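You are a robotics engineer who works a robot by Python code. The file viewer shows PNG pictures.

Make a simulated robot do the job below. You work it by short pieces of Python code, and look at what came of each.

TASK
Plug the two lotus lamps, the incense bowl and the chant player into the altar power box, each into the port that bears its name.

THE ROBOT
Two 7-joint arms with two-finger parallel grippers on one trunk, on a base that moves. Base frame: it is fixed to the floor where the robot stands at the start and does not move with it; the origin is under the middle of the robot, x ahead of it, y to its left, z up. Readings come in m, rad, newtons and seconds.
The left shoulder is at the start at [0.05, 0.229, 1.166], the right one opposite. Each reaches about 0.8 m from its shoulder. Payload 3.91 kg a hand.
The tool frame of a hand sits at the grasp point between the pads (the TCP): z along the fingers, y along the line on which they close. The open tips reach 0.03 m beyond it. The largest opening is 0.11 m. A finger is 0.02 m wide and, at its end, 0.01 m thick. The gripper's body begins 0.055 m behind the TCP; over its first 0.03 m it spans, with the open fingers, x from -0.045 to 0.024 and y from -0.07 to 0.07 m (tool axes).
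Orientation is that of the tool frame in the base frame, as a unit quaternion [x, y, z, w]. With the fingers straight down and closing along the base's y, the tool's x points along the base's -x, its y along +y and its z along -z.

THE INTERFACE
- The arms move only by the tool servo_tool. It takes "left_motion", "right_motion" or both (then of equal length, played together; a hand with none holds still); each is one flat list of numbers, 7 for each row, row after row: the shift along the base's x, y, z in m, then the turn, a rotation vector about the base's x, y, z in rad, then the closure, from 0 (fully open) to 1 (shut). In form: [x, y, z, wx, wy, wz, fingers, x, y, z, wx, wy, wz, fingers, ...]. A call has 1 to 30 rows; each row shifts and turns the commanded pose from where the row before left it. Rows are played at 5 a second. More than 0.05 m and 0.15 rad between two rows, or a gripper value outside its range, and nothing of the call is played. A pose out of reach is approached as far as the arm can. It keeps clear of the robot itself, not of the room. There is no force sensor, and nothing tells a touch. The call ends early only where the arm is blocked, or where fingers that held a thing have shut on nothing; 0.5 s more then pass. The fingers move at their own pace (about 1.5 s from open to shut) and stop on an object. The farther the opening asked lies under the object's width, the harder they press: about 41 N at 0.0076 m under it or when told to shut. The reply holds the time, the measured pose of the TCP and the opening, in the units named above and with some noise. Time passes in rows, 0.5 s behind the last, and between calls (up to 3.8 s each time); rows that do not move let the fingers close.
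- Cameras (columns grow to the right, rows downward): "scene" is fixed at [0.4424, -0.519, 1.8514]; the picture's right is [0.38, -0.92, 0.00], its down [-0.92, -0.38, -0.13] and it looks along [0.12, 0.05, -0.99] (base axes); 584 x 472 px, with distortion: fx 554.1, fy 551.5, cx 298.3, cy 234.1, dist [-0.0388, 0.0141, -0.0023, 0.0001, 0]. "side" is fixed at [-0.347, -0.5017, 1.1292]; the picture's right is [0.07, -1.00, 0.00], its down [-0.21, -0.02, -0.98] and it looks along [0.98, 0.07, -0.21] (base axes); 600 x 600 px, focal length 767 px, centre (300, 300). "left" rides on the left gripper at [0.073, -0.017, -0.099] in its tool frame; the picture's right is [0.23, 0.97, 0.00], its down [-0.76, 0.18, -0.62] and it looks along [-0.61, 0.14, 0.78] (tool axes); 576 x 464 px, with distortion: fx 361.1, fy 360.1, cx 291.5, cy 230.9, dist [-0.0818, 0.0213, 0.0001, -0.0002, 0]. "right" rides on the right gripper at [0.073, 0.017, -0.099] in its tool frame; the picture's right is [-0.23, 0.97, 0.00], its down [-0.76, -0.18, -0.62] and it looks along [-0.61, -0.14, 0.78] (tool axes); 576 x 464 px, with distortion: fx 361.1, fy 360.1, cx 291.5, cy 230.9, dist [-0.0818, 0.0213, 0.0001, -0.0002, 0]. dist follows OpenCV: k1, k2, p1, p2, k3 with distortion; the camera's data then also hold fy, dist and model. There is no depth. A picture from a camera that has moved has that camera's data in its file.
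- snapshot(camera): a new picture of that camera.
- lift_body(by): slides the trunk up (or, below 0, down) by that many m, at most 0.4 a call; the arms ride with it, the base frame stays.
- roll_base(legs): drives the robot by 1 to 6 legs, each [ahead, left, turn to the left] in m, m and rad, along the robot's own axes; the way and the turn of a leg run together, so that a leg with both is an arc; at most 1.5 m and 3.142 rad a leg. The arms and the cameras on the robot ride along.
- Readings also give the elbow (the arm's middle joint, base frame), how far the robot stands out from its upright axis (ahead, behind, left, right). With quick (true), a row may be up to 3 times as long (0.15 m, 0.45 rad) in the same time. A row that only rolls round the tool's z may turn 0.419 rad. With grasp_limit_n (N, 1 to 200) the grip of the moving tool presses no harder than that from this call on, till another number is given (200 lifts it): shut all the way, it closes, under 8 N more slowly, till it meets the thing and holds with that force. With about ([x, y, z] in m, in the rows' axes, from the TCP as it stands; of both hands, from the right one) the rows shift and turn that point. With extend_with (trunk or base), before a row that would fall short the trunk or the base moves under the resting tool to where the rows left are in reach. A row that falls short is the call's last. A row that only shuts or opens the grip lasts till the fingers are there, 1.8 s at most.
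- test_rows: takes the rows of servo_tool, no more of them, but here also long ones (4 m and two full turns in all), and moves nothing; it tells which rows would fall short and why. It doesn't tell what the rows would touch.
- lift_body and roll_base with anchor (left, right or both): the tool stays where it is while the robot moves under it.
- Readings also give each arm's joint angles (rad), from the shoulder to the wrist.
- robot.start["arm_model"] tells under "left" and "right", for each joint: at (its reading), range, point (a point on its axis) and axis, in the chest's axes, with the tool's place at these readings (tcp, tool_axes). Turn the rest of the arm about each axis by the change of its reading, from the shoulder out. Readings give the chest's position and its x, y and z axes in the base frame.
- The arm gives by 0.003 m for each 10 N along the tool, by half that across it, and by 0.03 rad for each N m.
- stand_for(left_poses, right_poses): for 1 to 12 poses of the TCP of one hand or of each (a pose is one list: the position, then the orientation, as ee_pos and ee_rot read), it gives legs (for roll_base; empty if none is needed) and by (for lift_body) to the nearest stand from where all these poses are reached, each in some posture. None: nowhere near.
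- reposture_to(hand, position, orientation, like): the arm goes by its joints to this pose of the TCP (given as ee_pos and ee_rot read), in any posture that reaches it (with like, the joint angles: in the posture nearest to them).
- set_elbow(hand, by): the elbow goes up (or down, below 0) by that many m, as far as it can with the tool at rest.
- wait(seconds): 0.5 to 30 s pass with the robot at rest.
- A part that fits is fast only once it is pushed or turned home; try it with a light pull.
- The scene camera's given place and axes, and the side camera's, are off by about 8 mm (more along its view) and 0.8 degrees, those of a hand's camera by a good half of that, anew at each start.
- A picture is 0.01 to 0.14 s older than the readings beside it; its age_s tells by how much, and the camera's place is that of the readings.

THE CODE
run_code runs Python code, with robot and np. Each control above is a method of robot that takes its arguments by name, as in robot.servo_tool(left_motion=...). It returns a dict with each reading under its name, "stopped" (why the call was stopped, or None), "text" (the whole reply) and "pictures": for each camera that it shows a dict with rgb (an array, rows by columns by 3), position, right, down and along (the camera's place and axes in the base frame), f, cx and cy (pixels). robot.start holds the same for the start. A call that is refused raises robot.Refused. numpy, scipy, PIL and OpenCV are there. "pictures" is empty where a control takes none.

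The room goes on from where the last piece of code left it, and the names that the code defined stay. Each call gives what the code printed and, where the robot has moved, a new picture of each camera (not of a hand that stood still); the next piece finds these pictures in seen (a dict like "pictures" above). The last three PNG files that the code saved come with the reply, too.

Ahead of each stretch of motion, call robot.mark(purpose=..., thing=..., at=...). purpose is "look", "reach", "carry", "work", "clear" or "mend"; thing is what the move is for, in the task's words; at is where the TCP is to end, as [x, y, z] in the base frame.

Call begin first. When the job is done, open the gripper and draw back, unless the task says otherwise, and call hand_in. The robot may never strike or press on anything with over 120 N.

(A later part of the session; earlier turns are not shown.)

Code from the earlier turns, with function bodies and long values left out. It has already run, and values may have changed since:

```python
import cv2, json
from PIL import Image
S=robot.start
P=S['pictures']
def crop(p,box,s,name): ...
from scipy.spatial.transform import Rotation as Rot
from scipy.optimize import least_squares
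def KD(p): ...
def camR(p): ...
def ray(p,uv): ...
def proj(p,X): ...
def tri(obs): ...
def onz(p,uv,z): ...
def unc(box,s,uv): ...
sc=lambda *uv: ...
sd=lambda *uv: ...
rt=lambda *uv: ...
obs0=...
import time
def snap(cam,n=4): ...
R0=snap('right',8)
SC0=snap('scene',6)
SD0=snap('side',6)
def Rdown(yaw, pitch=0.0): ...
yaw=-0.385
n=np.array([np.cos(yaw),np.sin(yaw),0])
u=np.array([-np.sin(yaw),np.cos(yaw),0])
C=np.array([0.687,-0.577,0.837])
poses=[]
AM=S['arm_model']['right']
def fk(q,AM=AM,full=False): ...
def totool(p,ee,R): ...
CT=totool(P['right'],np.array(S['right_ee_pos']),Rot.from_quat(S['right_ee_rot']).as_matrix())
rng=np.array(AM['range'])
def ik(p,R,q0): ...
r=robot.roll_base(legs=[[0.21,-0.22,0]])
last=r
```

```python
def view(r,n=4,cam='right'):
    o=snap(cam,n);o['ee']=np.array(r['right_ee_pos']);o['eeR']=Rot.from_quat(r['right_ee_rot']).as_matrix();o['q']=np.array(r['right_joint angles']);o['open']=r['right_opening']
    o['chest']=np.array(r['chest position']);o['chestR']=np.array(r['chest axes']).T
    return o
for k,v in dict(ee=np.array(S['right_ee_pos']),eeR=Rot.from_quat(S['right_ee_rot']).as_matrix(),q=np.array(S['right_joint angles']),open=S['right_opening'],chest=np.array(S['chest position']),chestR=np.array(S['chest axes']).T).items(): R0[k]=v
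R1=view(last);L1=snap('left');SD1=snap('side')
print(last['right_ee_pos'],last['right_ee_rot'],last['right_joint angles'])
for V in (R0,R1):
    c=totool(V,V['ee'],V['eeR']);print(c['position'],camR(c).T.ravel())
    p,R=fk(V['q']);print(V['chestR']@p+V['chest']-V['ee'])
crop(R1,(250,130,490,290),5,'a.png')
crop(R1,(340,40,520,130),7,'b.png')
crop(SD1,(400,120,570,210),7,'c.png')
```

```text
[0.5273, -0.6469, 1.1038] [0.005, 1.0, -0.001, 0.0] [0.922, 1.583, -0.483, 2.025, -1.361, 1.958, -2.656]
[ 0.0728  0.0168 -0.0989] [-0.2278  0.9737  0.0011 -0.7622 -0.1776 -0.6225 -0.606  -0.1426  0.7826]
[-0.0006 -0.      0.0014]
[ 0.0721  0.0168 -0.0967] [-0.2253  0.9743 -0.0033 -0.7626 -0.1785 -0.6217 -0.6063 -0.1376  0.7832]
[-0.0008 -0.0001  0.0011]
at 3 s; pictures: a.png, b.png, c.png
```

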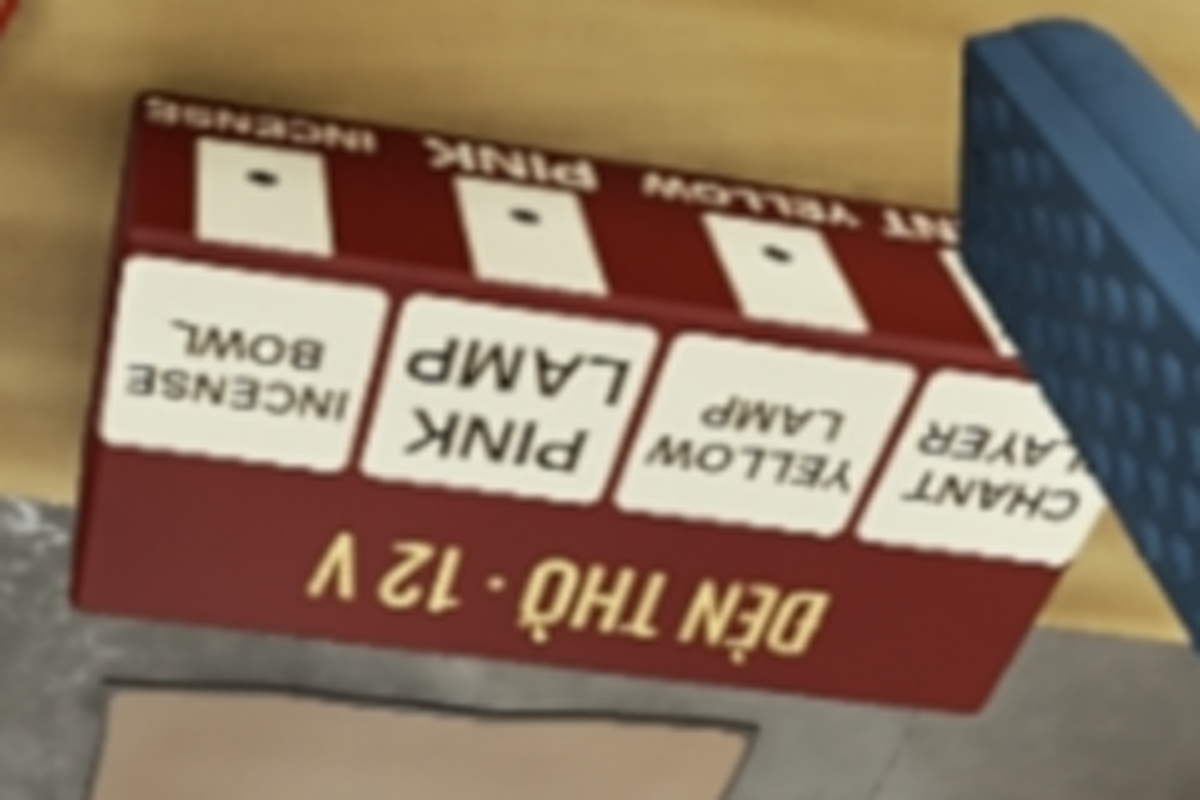

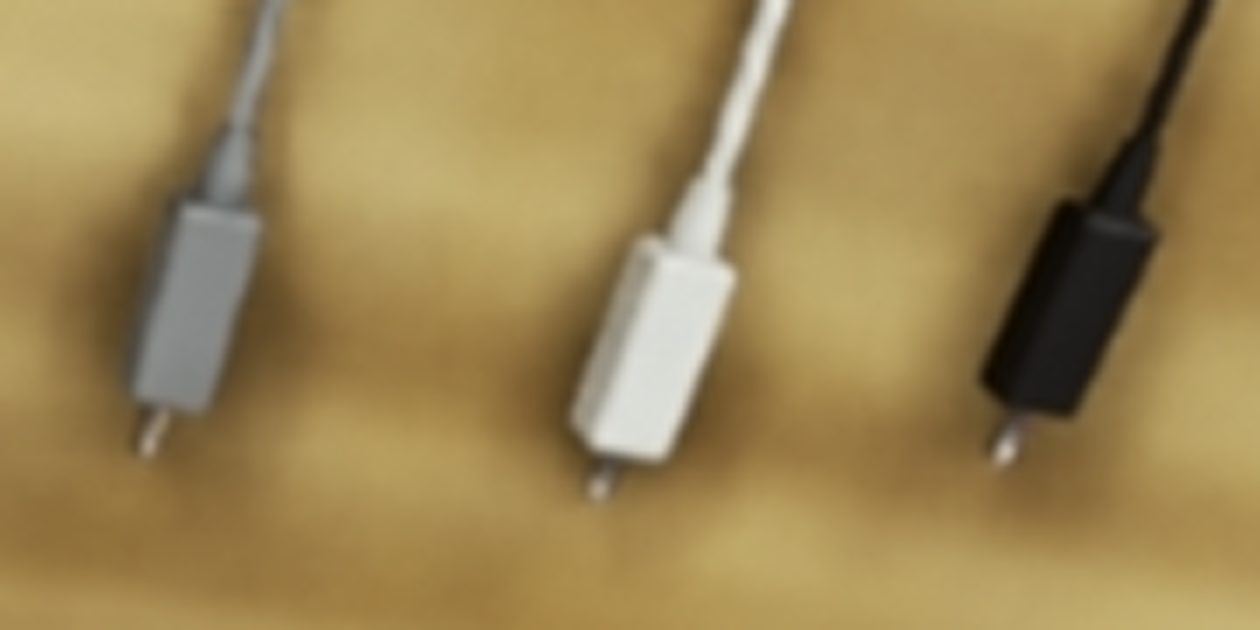

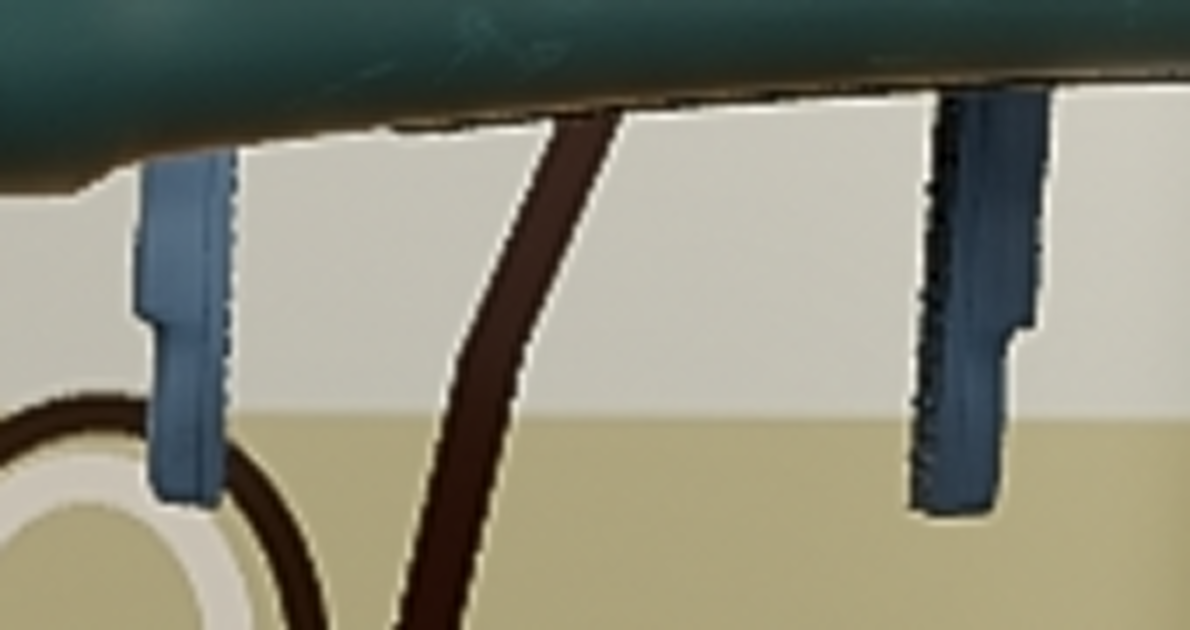

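```python
from scipy.interpolate import CubicSpline, PchipInterpolator
r1=lambda *uv:unc((340,40),7,uv)
for nm,a,b in (('greyF',rt(404,393),r1(172,407)),('greyB',rt(408,334),r1(220,213))): print(nm,*tri([(R0,a),(R1,b)]))
cmd=dict(p=np.array([0.5275,-0.647,1.1035]),R=Rot.from_quat([0.004,1,0,0]),g=0.0)
def plan(pts,R1_=None,g=None,vmax=0.035,N=None,gspan=(0,0.8),rspan=(0,1),start=None):
    """smooth path through pts (from the commanded pose), eased at both ends"""
    c=start or cmd
    Pn=np.vstack([c['p']]+[np.array(p,float) for p in pts])
    s=np.r_[0,np.cumsum(np.maximum(np.linalg.norm(np.diff(Pn,axis=0),axis=1),1e-6))]
    sp=PchipInterpolator(s,Pn);ss=np.linspace(0,s[-1],400);D=sp(ss)
    al=np.r_[0,np.cumsum(np.linalg.norm(np.diff(D,axis=0),axis=1)+1e-12)]
    R1_=c['R'] if R1_ is None else R1_;g=c['g'] if g is None else g
    rv=(R1_*c['R'].inv()).as_rotvec()
    if N is None: N=int(max(2,np.ceil(1.5*al[-1]/vmax),np.ceil(1.5*np.linalg.norm(rv)/0.12/(rspan[1]-rspan[0]))))
    t=np.linspace(0,1,N+1);e=3*t**2-2*t**3
    Q=sp(np.interp(e*al[-1],al,ss));fr=np.clip((e-rspan[0])/(rspan[1]-rspan[0]),0,1);fg=np.clip((t-gspan[0])/(gspan[1]-gspan[0]),0,1)
    rows=[[*(Q[i+1]-Q[i]),*(rv*(fr[i+1]-fr[i])),c['g']+(g-c['g'])*fg[i+1]] for i in range(N)]
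    return np.array(rows),dict(p=Pn[-1].copy(),R=R1_,g=g)
log=[]
def play(pl,**kw):
    global last
    rows,end=pl
    r=robot.servo_tool(right_motion=[float(x) for x in np.ravel(rows)],**kw);last=r
    cmd.update(end)
    e=np.array(r['right_ee_pos'])-cmd['p'];er=(Rot.from_quat(r['right_ee_rot'])*cmd['R'].inv()).as_rotvec()
    log.append((dict(cmd),r))
    print('t',r['clock'],'stopped',r['stopped'],'ee',r['right_ee_pos'],'err n,u,z mm',np.round([e@n*1e3,e@u*1e3,e[2]*1e3],1),'rot',np.round(er,4),'open',r['right_opening'],'q',r['right_joint angles'],'chest',r['chest position'])
    return r
def test(pl): print(robot.test_rows(right_motion=[float(x) for x in np.ravel(pl[0])])['text'])
G=lambda w:1-w/0.11
pl=plan([[0.580,-0.577,0.885]],Rdown(-0.35),G(0.045));print(len(pl[0]));test(pl)
```

```text
greyF [ 0.5922 -0.5839  0.8202] [array([0.5, 0.4]), array([-0.7, -0.5])]
greyB [ 0.5661 -0.5735  0.8183] [array([0.5, 0.4]), array([-0.8, -0.6])]
11
every row is in reach
at 3 s; pictures: scene, side
```

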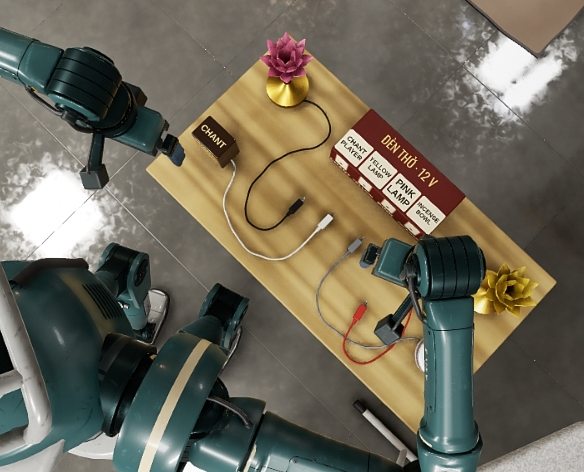

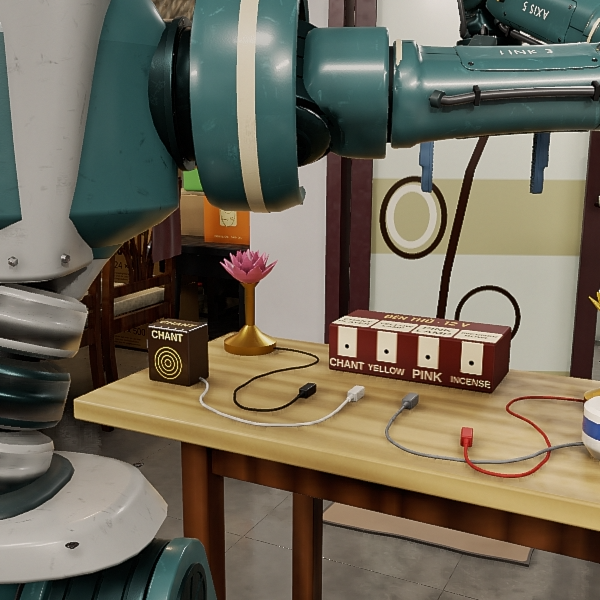

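```python
robot.mark(purpose="reach",thing="incense bowl's plug",at=[0.578,-0.576,0.89])
r=play(plan([[0.578,-0.576,0.89]],Rdown(-0.36),G(0.045)))
R2=view(r);SD2=snap('side')
crop(R2,(0,0,576,464),2,'a.png')
print(r['pictures'].keys(), r['pictures']['right']['position'] if r['pictures'] else None,R2['position'])
```

```text
t 5.2 stopped None ee [0.5758, -0.5772, 0.8904] err n,u,z mm [-1.6 -1.9  0.4] rot [ 0.003   0.0055 -0.0019] open 0.0449 q [0.614, 1.295, -0.78, 2.039, -1.833, 1.545, -2.138] chest [0.2122, -0.2171, 1.1668]
dict_keys([]) None [ 0.5166 -0.5349  0.9897]
at 5 s; pictures: scene, right, side, a.png
```

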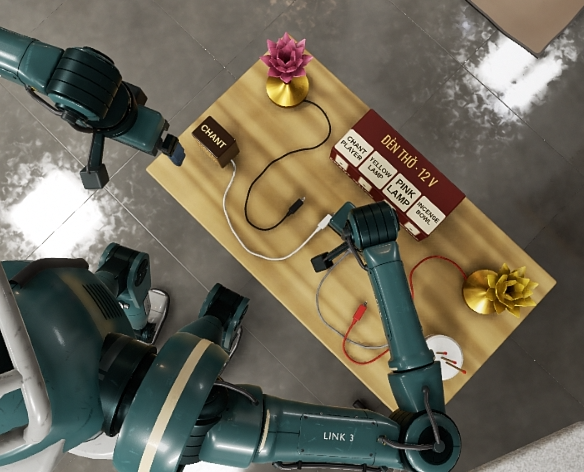

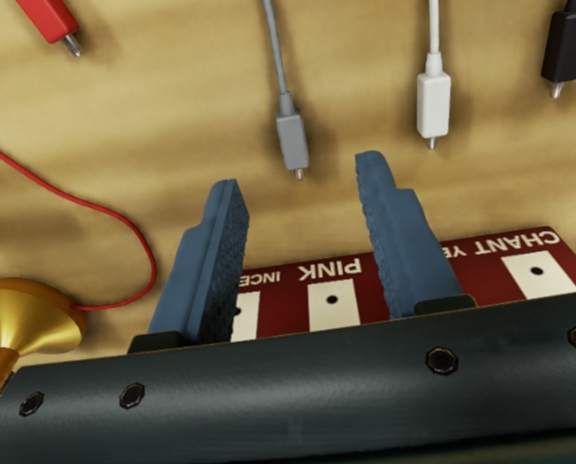

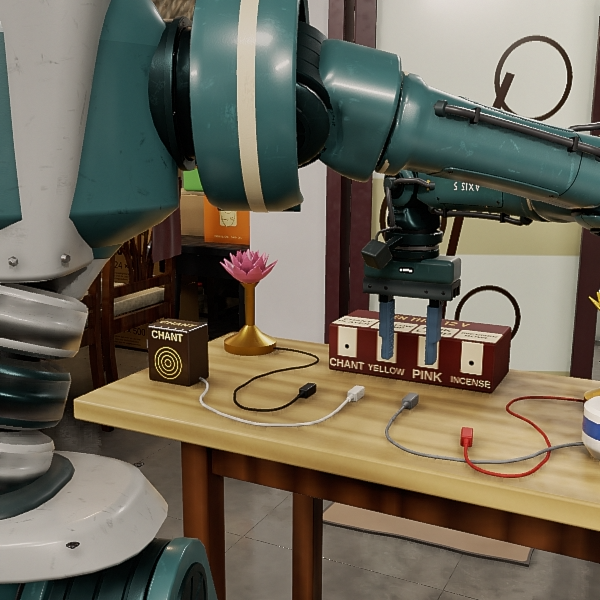

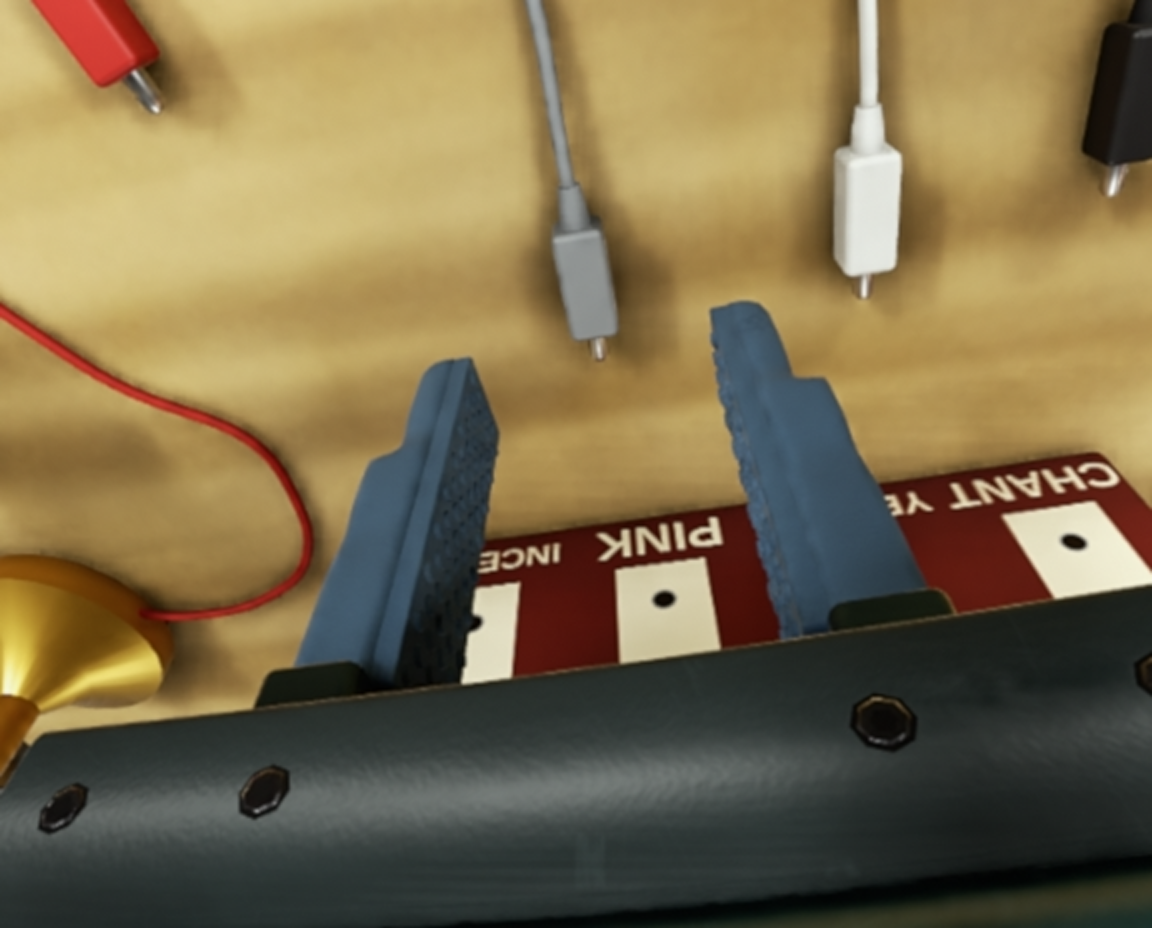

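```python
crop(R2,(200,80,400,230),6,'a.png')
crop(R2,(400,0,576,160),6,'b.png')
crop(SD2,(340,310,460,420),9,'c.png')
print(seen['right']['position'],R2['position'])
```

```text
[ 0.5166 -0.5349  0.9897] [ 0.5166 -0.5349  0.9897]
at 5 s; pictures: a.png, b.png, c.png
```

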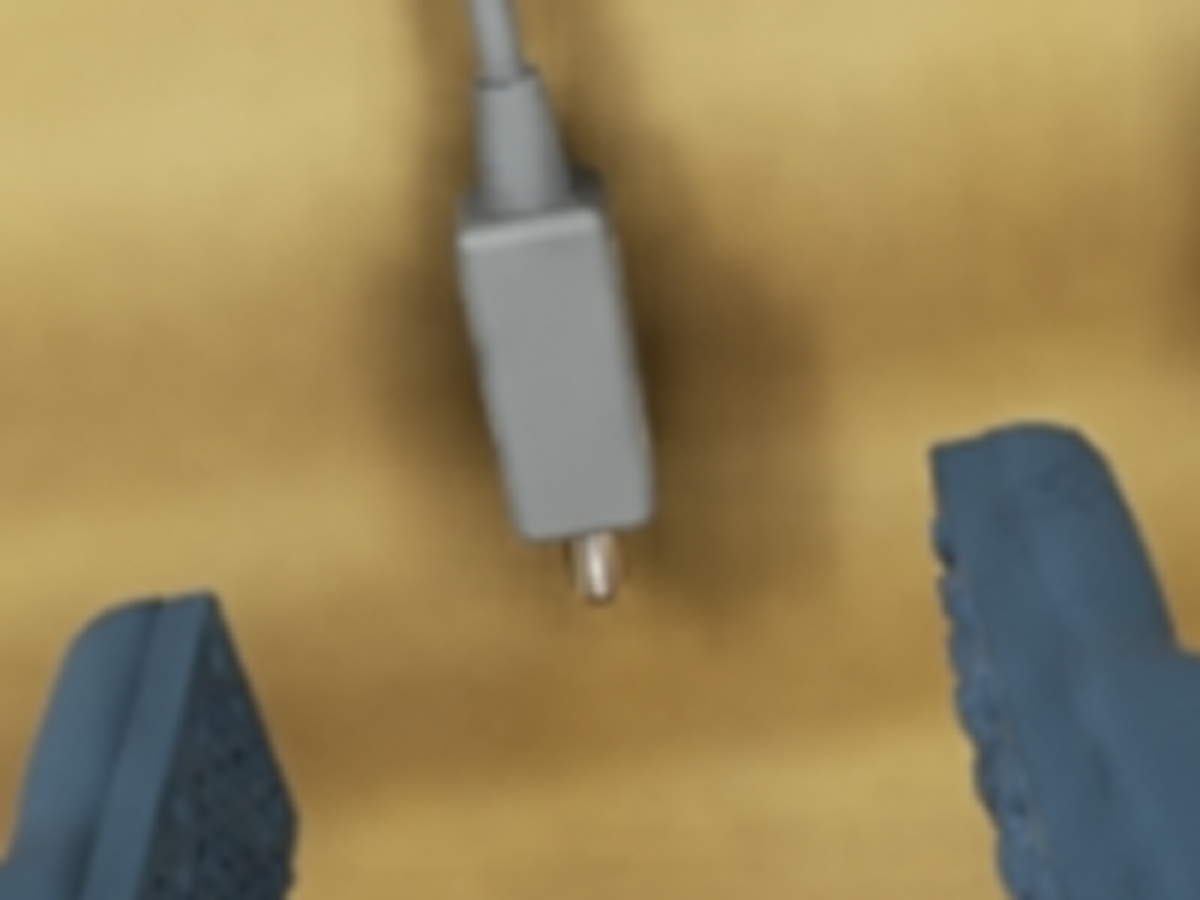

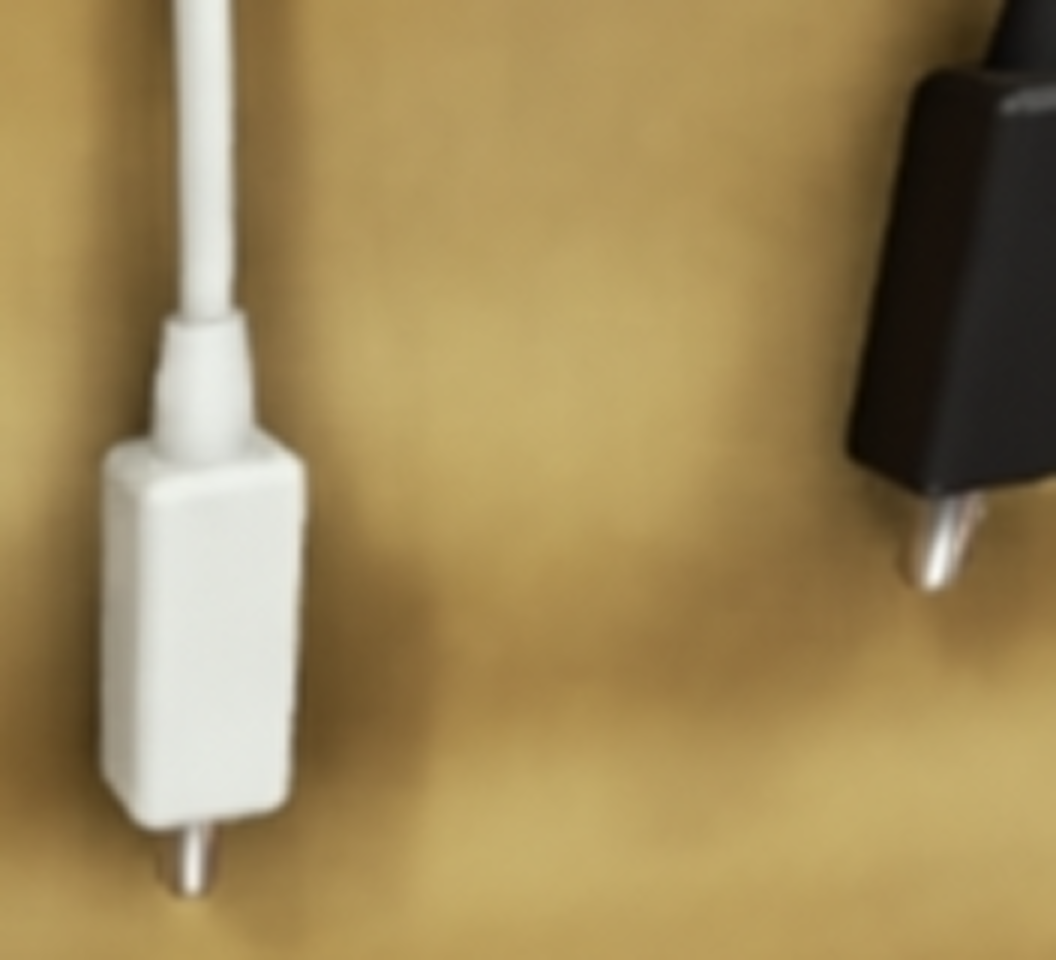

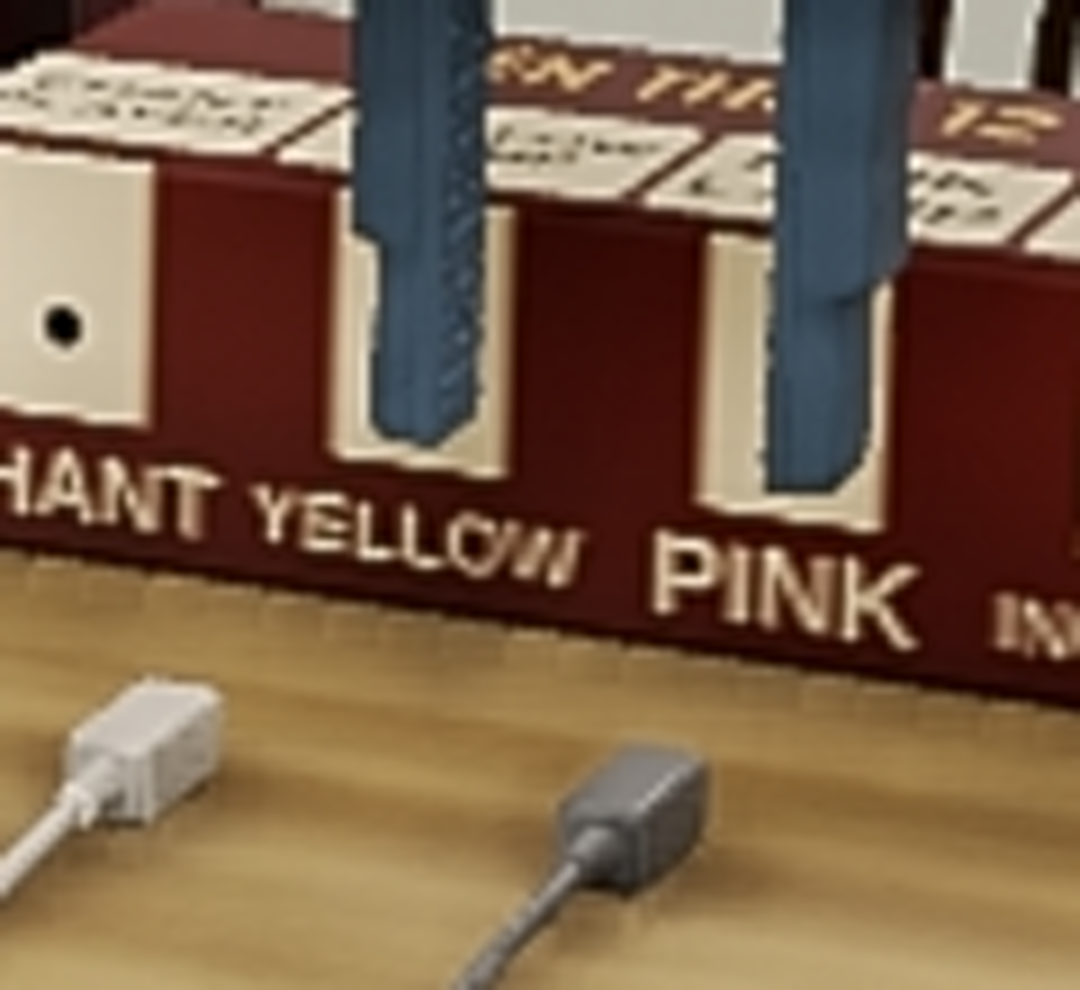

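```python
def mosaic(items,name):
    ims=[]
    for p,box,s in items:
        im=p['rgb'] if isinstance(p,dict) else p
        x0,y0,x1,y1=box;ims.append(cv2.resize(im[y0:y1,x0:x1],None,fx=s,fy=s,interpolation=cv2.INTER_CUBIC))
    H=max(i.shape[0] for i in ims)
    Image.fromarray(np.hstack([np.pad(i,((0,H-i.shape[0]),(0,0),(0,0))) for i in ims])).save(name)
mosaic([(R1,(125,180,195,260),8),(R0,(425,120,495,200),8)],'a.png')
crop(R2,(0,0,110,80),8,'b.png')
mosaic([(R2,(295,270,375,340),7),(R2,(490,240,576,310),7)],'c.png')
```

```text
at 5 s; pictures: a.png, b.png, c.png
```

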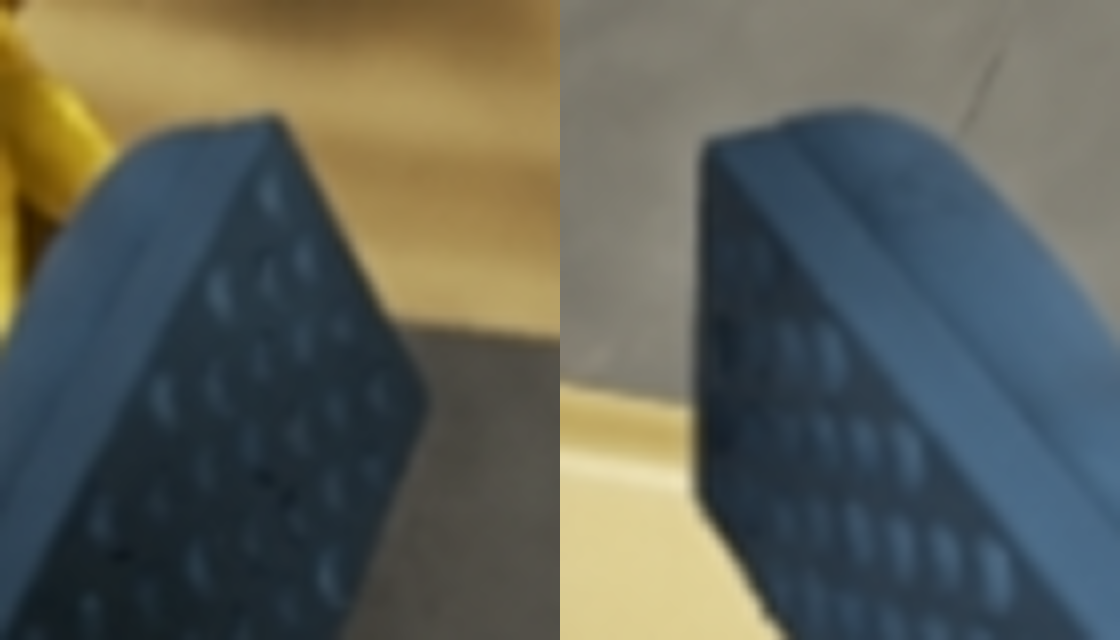

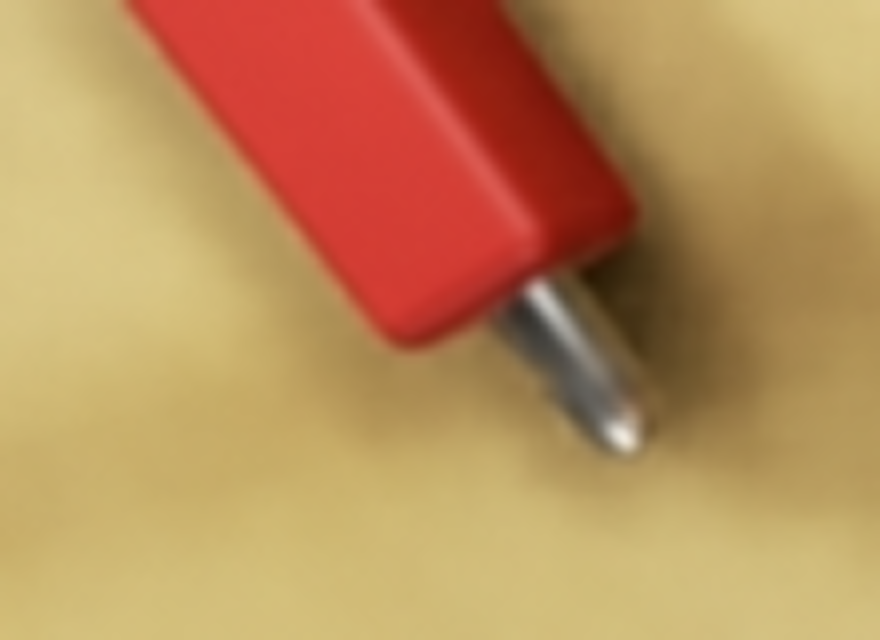

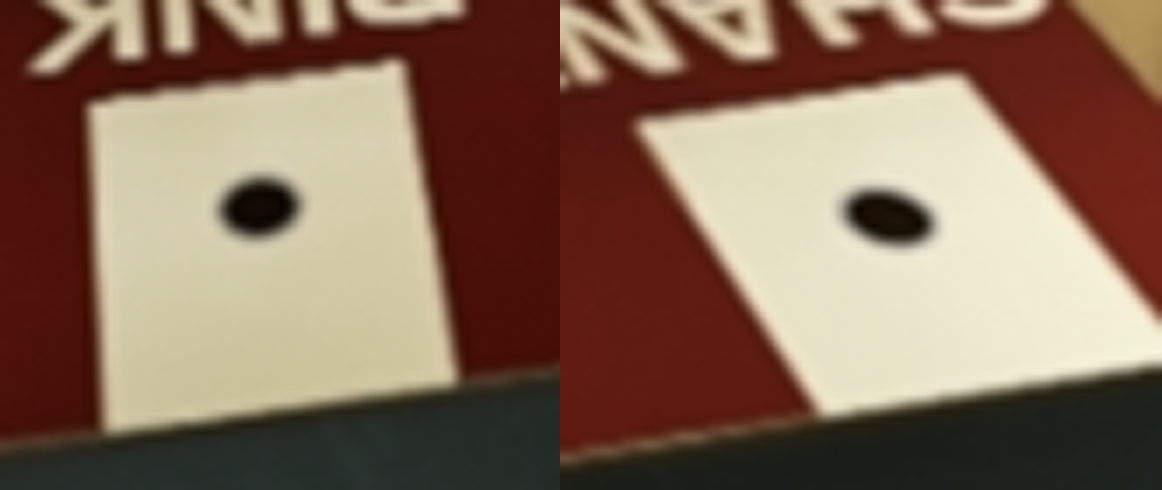

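```python
from scipy.ndimage import map_coordinates, gaussian_filter1d
PAR={};PRI={}
def addp(k,v,s):
    v=np.atleast_1d(np.array(v,float));PAR[k]=v.copy();PRI[k]=(v.copy(),np.ones_like(v)*s)
CTp=CT['position'];CTR=camR(CT)
rv2R=lambda v:cv2.Rodrigues(np.asarray(v,float))[0]
addp('he',np.zeros(6),np.array([.004]*3+[.007]*3))
addp('scene',np.zeros(6),np.array([.008,.008,.014]+[.012]*3));addp('side',np.zeros(6),np.array([.014,.008,.008]+[.012]*3))
addp('box',[0.683,-0.577,0.838,-0.385],np.array([.05,.05,.05,.1]))
addp('bd',[0.06,0.015,0.015,0.027,0.038],0.01)   # pitch, plate half width, plate below, plate above, port height
addp('fin',[0.009,0.028,0.0],np.array([.002,.004,.0005]))   # half width, tip z, pad offset
addp('pd',[0.028,0.013,0.014,0.012,0.011],0.004)  # L,W,H,pin,boot
addp('k_r',[0,-.5,-.5],np.array([.002,.5,.5]))
for k,v in dict(grey=[0.583,-0.578,-.35],white=[0.607,-0.509,-.42],black=[0.614,-0.445,-.38],red=[0.475,-0.63,-.13]).items(): addp(k,v,np.array([.05,.05,.3]))
VW={}
def addview(nm,V,cam,hand=None):
    VW[nm]=dict(V=V,cam=cam,hand=hand or nm)
    V['lin']=(V['f32']/255.)**2.2
    if cam=='right':
        R2_=camR(V)@CTR.T;Rm=Rot.from_matrix([R2_,V['eeR']]).mean().as_matrix()
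        V['mR']=Rm;V['mp']=(V['ee']+V['position']-R2_@CTp)/2
        addp('v'+nm,np.zeros(6),np.array([.0005]*3+[.002]*3))
def toolpose(A,nm):
    h=VW[nm]['hand'];V=VW[h]['V'];d=A['v'+h];return V['mp']+d[:3],rv2R(d[3:])@V['mR']
def campose(A,nm):
    w=VW[nm]
    if w['cam']=='right':
        p,R=toolpose(A,nm);return p+R@(CTp+A['he'][:3]),R@rv2R(A['he'][3:])@CTR
    if 'R' not in w: w['R']=camR(w['V'])
    d=A[w['cam']];return w['V']['position']+d[:3],rv2R(d[3:])@w['R']
def pj(A,nm,X):
    V=VW[nm]['V'];o,R=campose(A,nm);Xc=(np.atleast_2d(X)-o)@R;x=Xc[:,0]/Xc[:,2];y=Xc[:,1]/Xc[:,2]
    k1,k2,p1,p2,_=V.get('dist',np.zeros(5));r2=x*x+y*y;d=1+k1*r2+k2*r2*r2
    xd=x*d+2*p1*x*y+p2*(r2+2*x*x);yd=y*d+p1*(r2+2*y*y)+2*p2*x*y
    k=A['k_r'] if VW[nm]['cam']=='right' else (0,-.5,-.5)
    return np.c_[V['f']*(1+k[0])*xd+V['cx']+k[1],V.get('fy',V['f'])*(1+k[0])*yd+V['cy']+k[2]]
def Rz(a): c,s=np.cos(a),np.sin(a);return np.array([[c,-s,0],[s,c,0],[0,0,1.]])
PI=dict(chant=1.5,yellow=.5,pink=-.5,incense=-1.5)
def boxpt(A,L): return np.atleast_2d(L)@Rz(A['box'][3]).T+A['box'][:3]
def port(A,k): return boxpt(A,[0,PI[k]*A['bd'][0],0])
def plugpose(A,k):
    v=A[k];return np.array([v[0],v[1],A['box'][2]-A['bd'][4]+A['pd'][2]/2]),Rz(v[2])
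def plugpt(A,k,what):
    p,R=plugpose(A,k);L,W,H,pin,boot=A['pd']
    return p+R@np.array(dict(tip=[L/2+pin,0,0],boot=[-L/2-boot,0,0],top=[0,0,H/2],tf=[L/2-.0004,0,H/2-.0004],tb=[-L/2+.0004,0,H/2-.0004])[what])
def finpt(A,nm,sx,sy):
    p,R=toolpose(A,nm);o=VW[VW[nm]['hand']]['V']['open'];f=A['fin'];return p+R@np.array([sx*f[0],sy*(o/2+f[2]),f[1]])
OBS={}
def addpt(key,nm,fn,uv,s): OBS[(nm,key)]=(nm,fn,np.atleast_2d(np.array(uv,float)),None,s)
def res1(A,o):
    nm,fn,uv,nr,s=o;e=pj(A,nm,fn(A))-uv
    return e.ravel() if nr is None else (e*nr).sum(1)
def solve(free=None,keys=None,verbose=True):
    free=free or list(PAR);obs=[OBS[k] for k in (keys or OBS)]
    ix=np.cumsum([0]+[len(PAR[k]) for k in free])
    def un(x):
        A=dict(PAR)
        for i,k in enumerate(free): A[k]=x[ix[i]:ix[i+1]]
        return A
    m=np.concatenate([PRI[k][0] for k in free]);sg=np.concatenate([PRI[k][1] for k in free])
    def f(x):
        A=un(x);e=np.concatenate([res1(A,o)/o[4] for o in obs])
        e=np.sign(e)*np.sqrt(2*(np.sqrt(1+e*e)-1))
        return np.r_[e,(x-m)/sg]
    s=least_squares(f,np.concatenate([PAR[k] for k in free]),x_scale=np.minimum(sg,.01),max_nfev=25)
    PAR.update({k:v.copy() for k,v in un(s.x).items()});sd_=np.sqrt(np.diag(np.linalg.inv(s.jac.T@s.jac)))
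    if verbose:
        print('cost',round(s.cost,1),len(s.fun))
        for i,k in enumerate(free): print(k,PAR[k],'+-',sd_[ix[i]:ix[i+1]])
def dark(V,uv,rad):
    g=V['lin'][...,1];c=np.array(uv,float)
    for _ in range(4):
        yy,xx=np.mgrid[int(c[1])-rad-1:int(c[1])+rad+3,int(c[0])-rad-1:int(c[0])+rad+3];m=np.hypot(xx-c[0],yy-c[1])<=rad
        v=g[yy,xx];w=np.clip(np.percentile(v[m],75)*.9-v,0,None)*m;c=np.array([(w*xx).sum(),(w*yy).sum()])/w.sum()
    return c
for nm,V in (('R0',R0),('R1',R1),('R2',R2)): addview(nm,V,'right')
addview('SC0',SC0,'scene');addview('SD0',SD0,'side','R0');addview('SD1',SD1,'side','R1');addview('SD2',SD2,'side','R2')
for k in PI:
    f=lambda A,k=k:port(A,k)
    addpt(k,'SC0',f,obs0[k]['scene'],.4);addpt(k,'SD0',f,dark(SD0,obs0[k]['side'],5),.15);addpt(k,'R0',f,dark(R0,obs0[k]['right'],5),.15)
ra=lambda *uv:unc((250,130),5,uv)
for k,uv in dict(incense=(262,178),pink=(526,216),yellow=(777,254)).items(): addpt(k,'R1',lambda A,k=k:port(A,k),dark(R1,ra(*uv),4),.15)
for k,uv in dict(pink=(332,299),chant=(537,271)).items(): addpt(k,'R2',lambda A,k=k:port(A,k),dark(R2,uv,9),.15)
F=lambda nm,sx,sy,uv,s=.4:addpt(('f',sx,sy),nm,lambda A:finpt(A,nm,sx,sy),uv,s)
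F('R1',1,-1,unc((125,180),8,(277,110)));F('R1',-1,-1,unc((125,180),8,(432,402)))
F('R0',1,1,unc((425,120),8,(703-560,139)));F('R0',-1,1,unc((425,120),8,(692-560,497)))
r2a=lambda *uv:unc((200,80),6,uv);r2b=lambda *uv:unc((400,0),6,uv)
F('R2',1,-1,r2a(214,590));F('R2',-1,-1,r2a(299,818),.7);F('R2',1,1,r2a(929,446))
F('SD1',1,1,unc((400,120),7,(220,508)),.5);F('SD1',1,-1,unc((400,120),7,(933,517)),.7)
F('SD2',1,-1,unc((340,310),9,(766,494)),.5);F('SD2',1,1,unc((340,310),9,(436,448)),.7)
F('SD0',1,1,unc((150,100),4,(200,428)),.7);F('SD0',1,-1,unc((150,100),4,(719,433)),.7)
PP=lambda nm,k,w,uv,s=.6:addpt((k,w),nm,lambda A:plugpt(A,k,w),uv,s)
for k in ('grey','white','black','red'):
    PP('SC0',k,'top',obs0[k]['scene']);PP('SD0',k,'top',obs0[k]['side'],.8)
    if k!='red': PP('R0',k,'top',obs0[k]['right'],.8)
PP('R2','grey','tip',r2a(600,601));PP('R2','grey','boot',r2a(506,77));PP('R2','grey','tf',r2a(588,534));PP('R2','grey','tb',r2a(530,224))
PP('R2','white','tip',r2b(190,900));PP('R2','white','boot',r2b(205,317));PP('R2','white','tf',r2b(213,818));PP('R2','white','tb',r2b(226,474));PP('R2','black','tip',r2b(928,592))
PP('R2','red','tip',unc((0,0),8,(632,452)));PP('R2','red','tf',unc((0,0),8,(467,297)))
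PP('R1','grey','tip',r1(145,457));PP('R1','grey','tf',r1(172,407));PP('R1','grey','tb',r1(220,213));PP('R1','grey','boot',r1(239,130))
PP('R1','white','tip',r1(597,498));PP('R1','white','boot',r1(714,177));PP('R1','black','tip',r1(1000,466));PP('R1','black','boot',r1(1147,135));PP('R1','black','tb',r1(1123,224))
PP('SC0','red','boot',unc((320,290),8,(263,277)));PP('SC0','red','tb',unc((320,290),8,(290,229)));PP('SC0','red','tf',unc((320,290),8,(352,124)))
PP('R0','red','boot',unc((60,125),7,(690,428)),.8)
t=time.time();solve();print(time.time()-t)
for k,o in OBS.items():
    e=res1(PAR,o)
    if np.abs(e).max()>.7: print(k,np.round(e,2))
```

```text
cost 16.5 198
he [ 0.0018 -0.0028  0.0032  0.0009  0.0005 -0.0067] +- [0.0004 0.0003 0.0026 0.0018 0.0026 0.0016]
scene [-0.0038 -0.0016  0.0076 -0.0039  0.0089 -0.0111] +- [0.0067 0.0067 0.0044 0.0063 0.0064 0.0034]
side [-0.0045 -0.0033  0.0078 -0.0055  0.0015 -0.0024] +- [0.0023 0.0019 0.0031 0.0015 0.0022 0.0022]
box [ 0.6757 -0.5814  0.8426 -0.3902] +- [0.0007 0.0005 0.0028 0.0024]
bd [0.0598 0.015  0.015  0.027  0.0373] +- [0.0001 0.01   0.01   0.01   0.0009]
fin [0.0097 0.0274 0.0008] +- [0.0001 0.0026 0.0001]
pd [0.0295 0.013  0.0104 0.0096 0.0104] +- [0.0003 0.004  0.0008 0.0002 0.0003]
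k_r [ 0.0006 -0.5631 -0.4847] +- [0.0018 0.4684 0.4855]
grey [ 0.5786 -0.5805 -0.4107] +- [0.0006 0.0005 0.0079]
white [ 0.6007 -0.5121 -0.3866] +- [0.0007 0.0005 0.0075]
black [ 0.6076 -0.449  -0.3833] +- [0.0008 0.0007 0.0152]
red [ 0.4637 -0.6353 -0.1741] +- [0.0007 0.0006 0.0188]
vR0 [-0.     -0.     -0.0001 -0.0001  0.0002 -0.0001] +- [0.0005 0.0005 0.0005 0.0015 0.0016 0.0014]
vR1 [ 0.0001  0.0001  0.0001  0.0001 -0.0003 -0.0002] +- [0.0004 0.0004 0.0004 0.0015 0.0016 0.0015]
vR2 [-0.     -0.0001 -0.0001  0.0003 -0.0001  0.0004] +- [0.0005 0.0004 0.0004 0.0016 0.0018 0.0015]
2.883988380432129
at 5 s; pictures: none, as the robot has not moved
```

```python
def findedges(nm,uv,nr,rad=2.5,thr=6):
    V=VW[nm]['V'];ts=np.arange(-rad-1,rad+1.01,.25);out=[];ok=[]
    H,W=V['f32'].shape[:2]
    for c,d in zip(uv,nr):
        if not(4<c[0]<W-5 and 4<c[1]<H-5): out.append(c);ok.append(False);continue
        tg=np.array([-d[1],d[0]]);pr=0
        for s in (-1,0,1):
            q=c+ts[:,None]*d+s*tg
            pr=pr+np.stack([map_coordinates(V['f32'][...,i],[q[:,1],q[:,0]],order=1,mode='nearest') for i in range(3)],1)/3
        lum=pr@[.3,.59,.11]
        g=np.sqrt(gaussian_filter1d(lum,3,order=1)**2+.1*(gaussian_filter1d(pr-lum[:,None],3,axis=0,order=1)**2).sum(1))*4
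        i=4+np.argmax(g[4:-4]);good=g[i]>thr and 4<i<len(ts)-5
        dd=(g[i-1]-g[i+1])/(2*(g[i-1]-2*g[i]+g[i+1])) if good else 0
        out.append(c+d*(ts[i]+dd*.25));ok.append(good)
    return np.array(out),np.array(ok)
def handmask(V):
    if 'mask' not in V:
        a=V['f32'];m=((a[...,2]>a[...,0]+8)).astype(np.uint8);m=cv2.morphologyEx(m,cv2.MORPH_OPEN,np.ones((3,3)))
        if a.shape[1]==576:
            cv2.fillPoly(m,[np.array([[0,362],[576,290],[576,464],[0,464]])],1)
        V['mask']=cv2.dilate(m,np.ones((7,7)))
    return V['mask']
def addedge(key,nm,fn,s=.4,step=4,rad=2.5,thr=6,trim=.15,mask=True):
    ab=pj(PAR,nm,fn(PAR));L=np.linalg.norm(ab[1]-ab[0]);OBS.pop((nm,key),None)
    if L<4 or L>2000: return
    N=int(np.clip(L/step,2,25));t=np.linspace(trim,1-trim,N)[:,None];X=fn(PAR)
    uv=pj(PAR,nm,X[0]+t*(X[1]-X[0]));d=pj(PAR,nm,X[0]+(t+.01)*(X[1]-X[0]))-uv;d/=np.linalg.norm(d,axis=1)[:,None];nr=np.c_[-d[:,1],d[:,0]]
    e,ok=findedges(nm,uv,nr,rad,thr)
    if mask:
        m=handmask(VW[nm]['V']);ok=np.array([o and not m[int(round(c[1])),int(round(c[0]))] for c,o in zip(e,ok)])
    if ok.sum()==0: return
    t=t[ok]
    def f(A): X=fn(A);return X[0]+t*(X[1]-X[0])
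    OBS[(nm,key)]=(nm,f,e[ok],nr[ok],s)
def plate_edge(A,k,i):
    pt,hw,lo,hi,_=A['bd'];y=PI[k]*pt;c=[[0,y-hw,-lo],[0,y+hw,-lo],[0,y+hw,hi],[0,y-hw,hi]];return boxpt(A,[c[i],c[(i+1)%4]])
def addbox(nm,ks=PI,rad=2.5,bottom=True):
    for k in ks:
        for i in range(4): addedge((k,'e',i),nm,lambda A,k=k,i=i:plate_edge(A,k,i),rad=rad,thr=15)
    if bottom: addedge('bottom',nm,lambda A:boxpt(A,[[0,-.12,-A['bd'][4]],[0,.12,-A['bd'][4]]]),s=1.5,trim=.04,rad=rad)
RR=0.0012
def body_edge(A,nm,pose,ax,s1,s2):
    p,R=pose(A);h=A['pd'][:3]/2-RR;a1,a2=[i for i in range(3) if i!=ax]
    X=np.zeros((2,3));X[:,a1]=s1*h[a1];X[:,a2]=s2*h[a2];X[:,ax]=[-h[ax],h[ax]]
    v=R.T@(campose(A,nm)[0]-p)-X[0];w=np.zeros(3);w[a1]=s1*abs(v[a2]);w[a2]=s2*abs(v[a1]);w/=np.linalg.norm(w)
    return (X+RR*w)@R.T+p,(v[a1]*s1>0)!=(v[a2]*s2>0)
def addbody(nm,k,pose=None,rad=2.5,s=.5,mask=True):
    pose=pose or (lambda A:plugpose(A,k))
    for ax in range(3):
        for s1 in (-1,1):
            for s2 in (-1,1):
                OBS.pop((nm,(k,'b',ax,s1,s2)),None)
                if body_edge(PAR,nm,pose,ax,s1,s2)[1] and not(ax==1 and s1==-1):
                    addedge((k,'b',ax,s1,s2),nm,lambda A,a=(ax,s1,s2):body_edge(A,nm,pose,*a)[0],s=s,rad=rad,mask=mask)
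def overlay(nm,box,s,extra=None):
    im=VW[nm]['V']['rgb'];x0,y0,x1,y1=box;c=cv2.resize(im[y0:y1,x0:x1],None,fx=s,fy=s,interpolation=cv2.INTER_CUBIC)
    T=lambda q:tuple(np.round((np.array(q)-[x0,y0]+.5)*s-.5).astype(int).tolist())
    for k,o in OBS.items():
        if k[0]!=nm: continue
        for q in o[2]: cv2.circle(c,T(q),2,(0,255,0),-1)
        for q in pj(PAR,nm,o[1](PAR)): cv2.circle(c,T(q),1,(255,0,255),-1)
    if extra is not None:
        for q in pj(PAR,nm,extra): cv2.circle(c,T(q),1,(0,255,255),-1)
    return c
def save(ims,name):
    H=max(i.shape[0] for i in ims);Image.fromarray(np.hstack([np.pad(i,((0,H-i.shape[0]),(0,0),(0,0))) for i in ims])).save(name)
for k in list(OBS):
    if isinstance(k[1],tuple) and k[1][1] in('top','tf','tb'): o=OBS[k];OBS[k]=(*o[:4],1.5)
PAR['pd'][2]=0.013
for it in range(3):
    for nm in ('R0','R1','R2','SD0'): addbox(nm)
    for nm in ('R0','R1','R2','SD0','SC0'):
        for k in ('grey','white','black','red'): addbody(nm,k,rad=3 if nm=='R2' else 2,s=.8 if k=='grey' else .5)
    solve(verbose=it==2)
save([overlay('R2',(260,0,576,320),4)],'a.png');save([overlay('R1',(260,40,520,220),4)],'b.png');save([overlay('SD0',(280,310,500,460),5)],'c.png')
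```

```text
cost 120.8 828
he [ 0.0013 -0.0029  0.0034  0.0003  0.004  -0.0067] +- [0.0003 0.0003 0.0026 0.0015 0.0019 0.0015]
scene [-0.0041 -0.0009  0.0061 -0.0046  0.009  -0.0108] +- [0.0067 0.0065 0.0039 0.0061 0.0064 0.0029]
side [-0.0037 -0.0043  0.0107 -0.0044  0.0058 -0.0015] +- [0.002  0.0016 0.0029 0.0011 0.0016 0.0018]
box [ 0.6754 -0.5814  0.8411 -0.3906] +- [0.0006 0.0005 0.0027 0.0019]
bd [0.0599 0.0144 0.015  0.0309 0.0381] +- [0.0001 0.     0.0001 0.0002 0.0002]
fin [0.0097 0.028  0.0009] +- [0.0001 0.0026 0.0001]
pd [0.0293 0.0127 0.012  0.0099 0.0103] +- [0.0002 0.0001 0.0002 0.0002 0.0002]
k_r [ 0.0006 -0.6492 -0.395 ] +- [0.0016 0.446  0.4751]
grey [ 0.5777 -0.5802 -0.4129] +- [0.0005 0.0004 0.0071]
white [ 0.6001 -0.5118 -0.3895] +- [0.0006 0.0004 0.0056]
black [ 0.607  -0.4483 -0.3848] +- [0.0006 0.0005 0.0073]
red [ 0.4631 -0.6352 -0.1697] +- [0.0005 0.0004 0.0092]
vR0 [ 0.0002 -0.0001  0.0003  0.0001 -0.0002 -0.0001] +- [0.0005 0.0004 0.0004 0.0014 0.0014 0.0012]
vR1 [ 0.0003  0.      0.0001  0.0005 -0.0001 -0.0004] +- [0.0004 0.0004 0.0004 0.0014 0.0015 0.0013]
vR2 [-0.0005  0.0001 -0.0005  0.0003  0.0007  0.0002] +- [0.0004 0.0004 0.0004 0.0014 0.0015 0.0013]
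at 5 s; pictures: a.png, b.png, c.png
```

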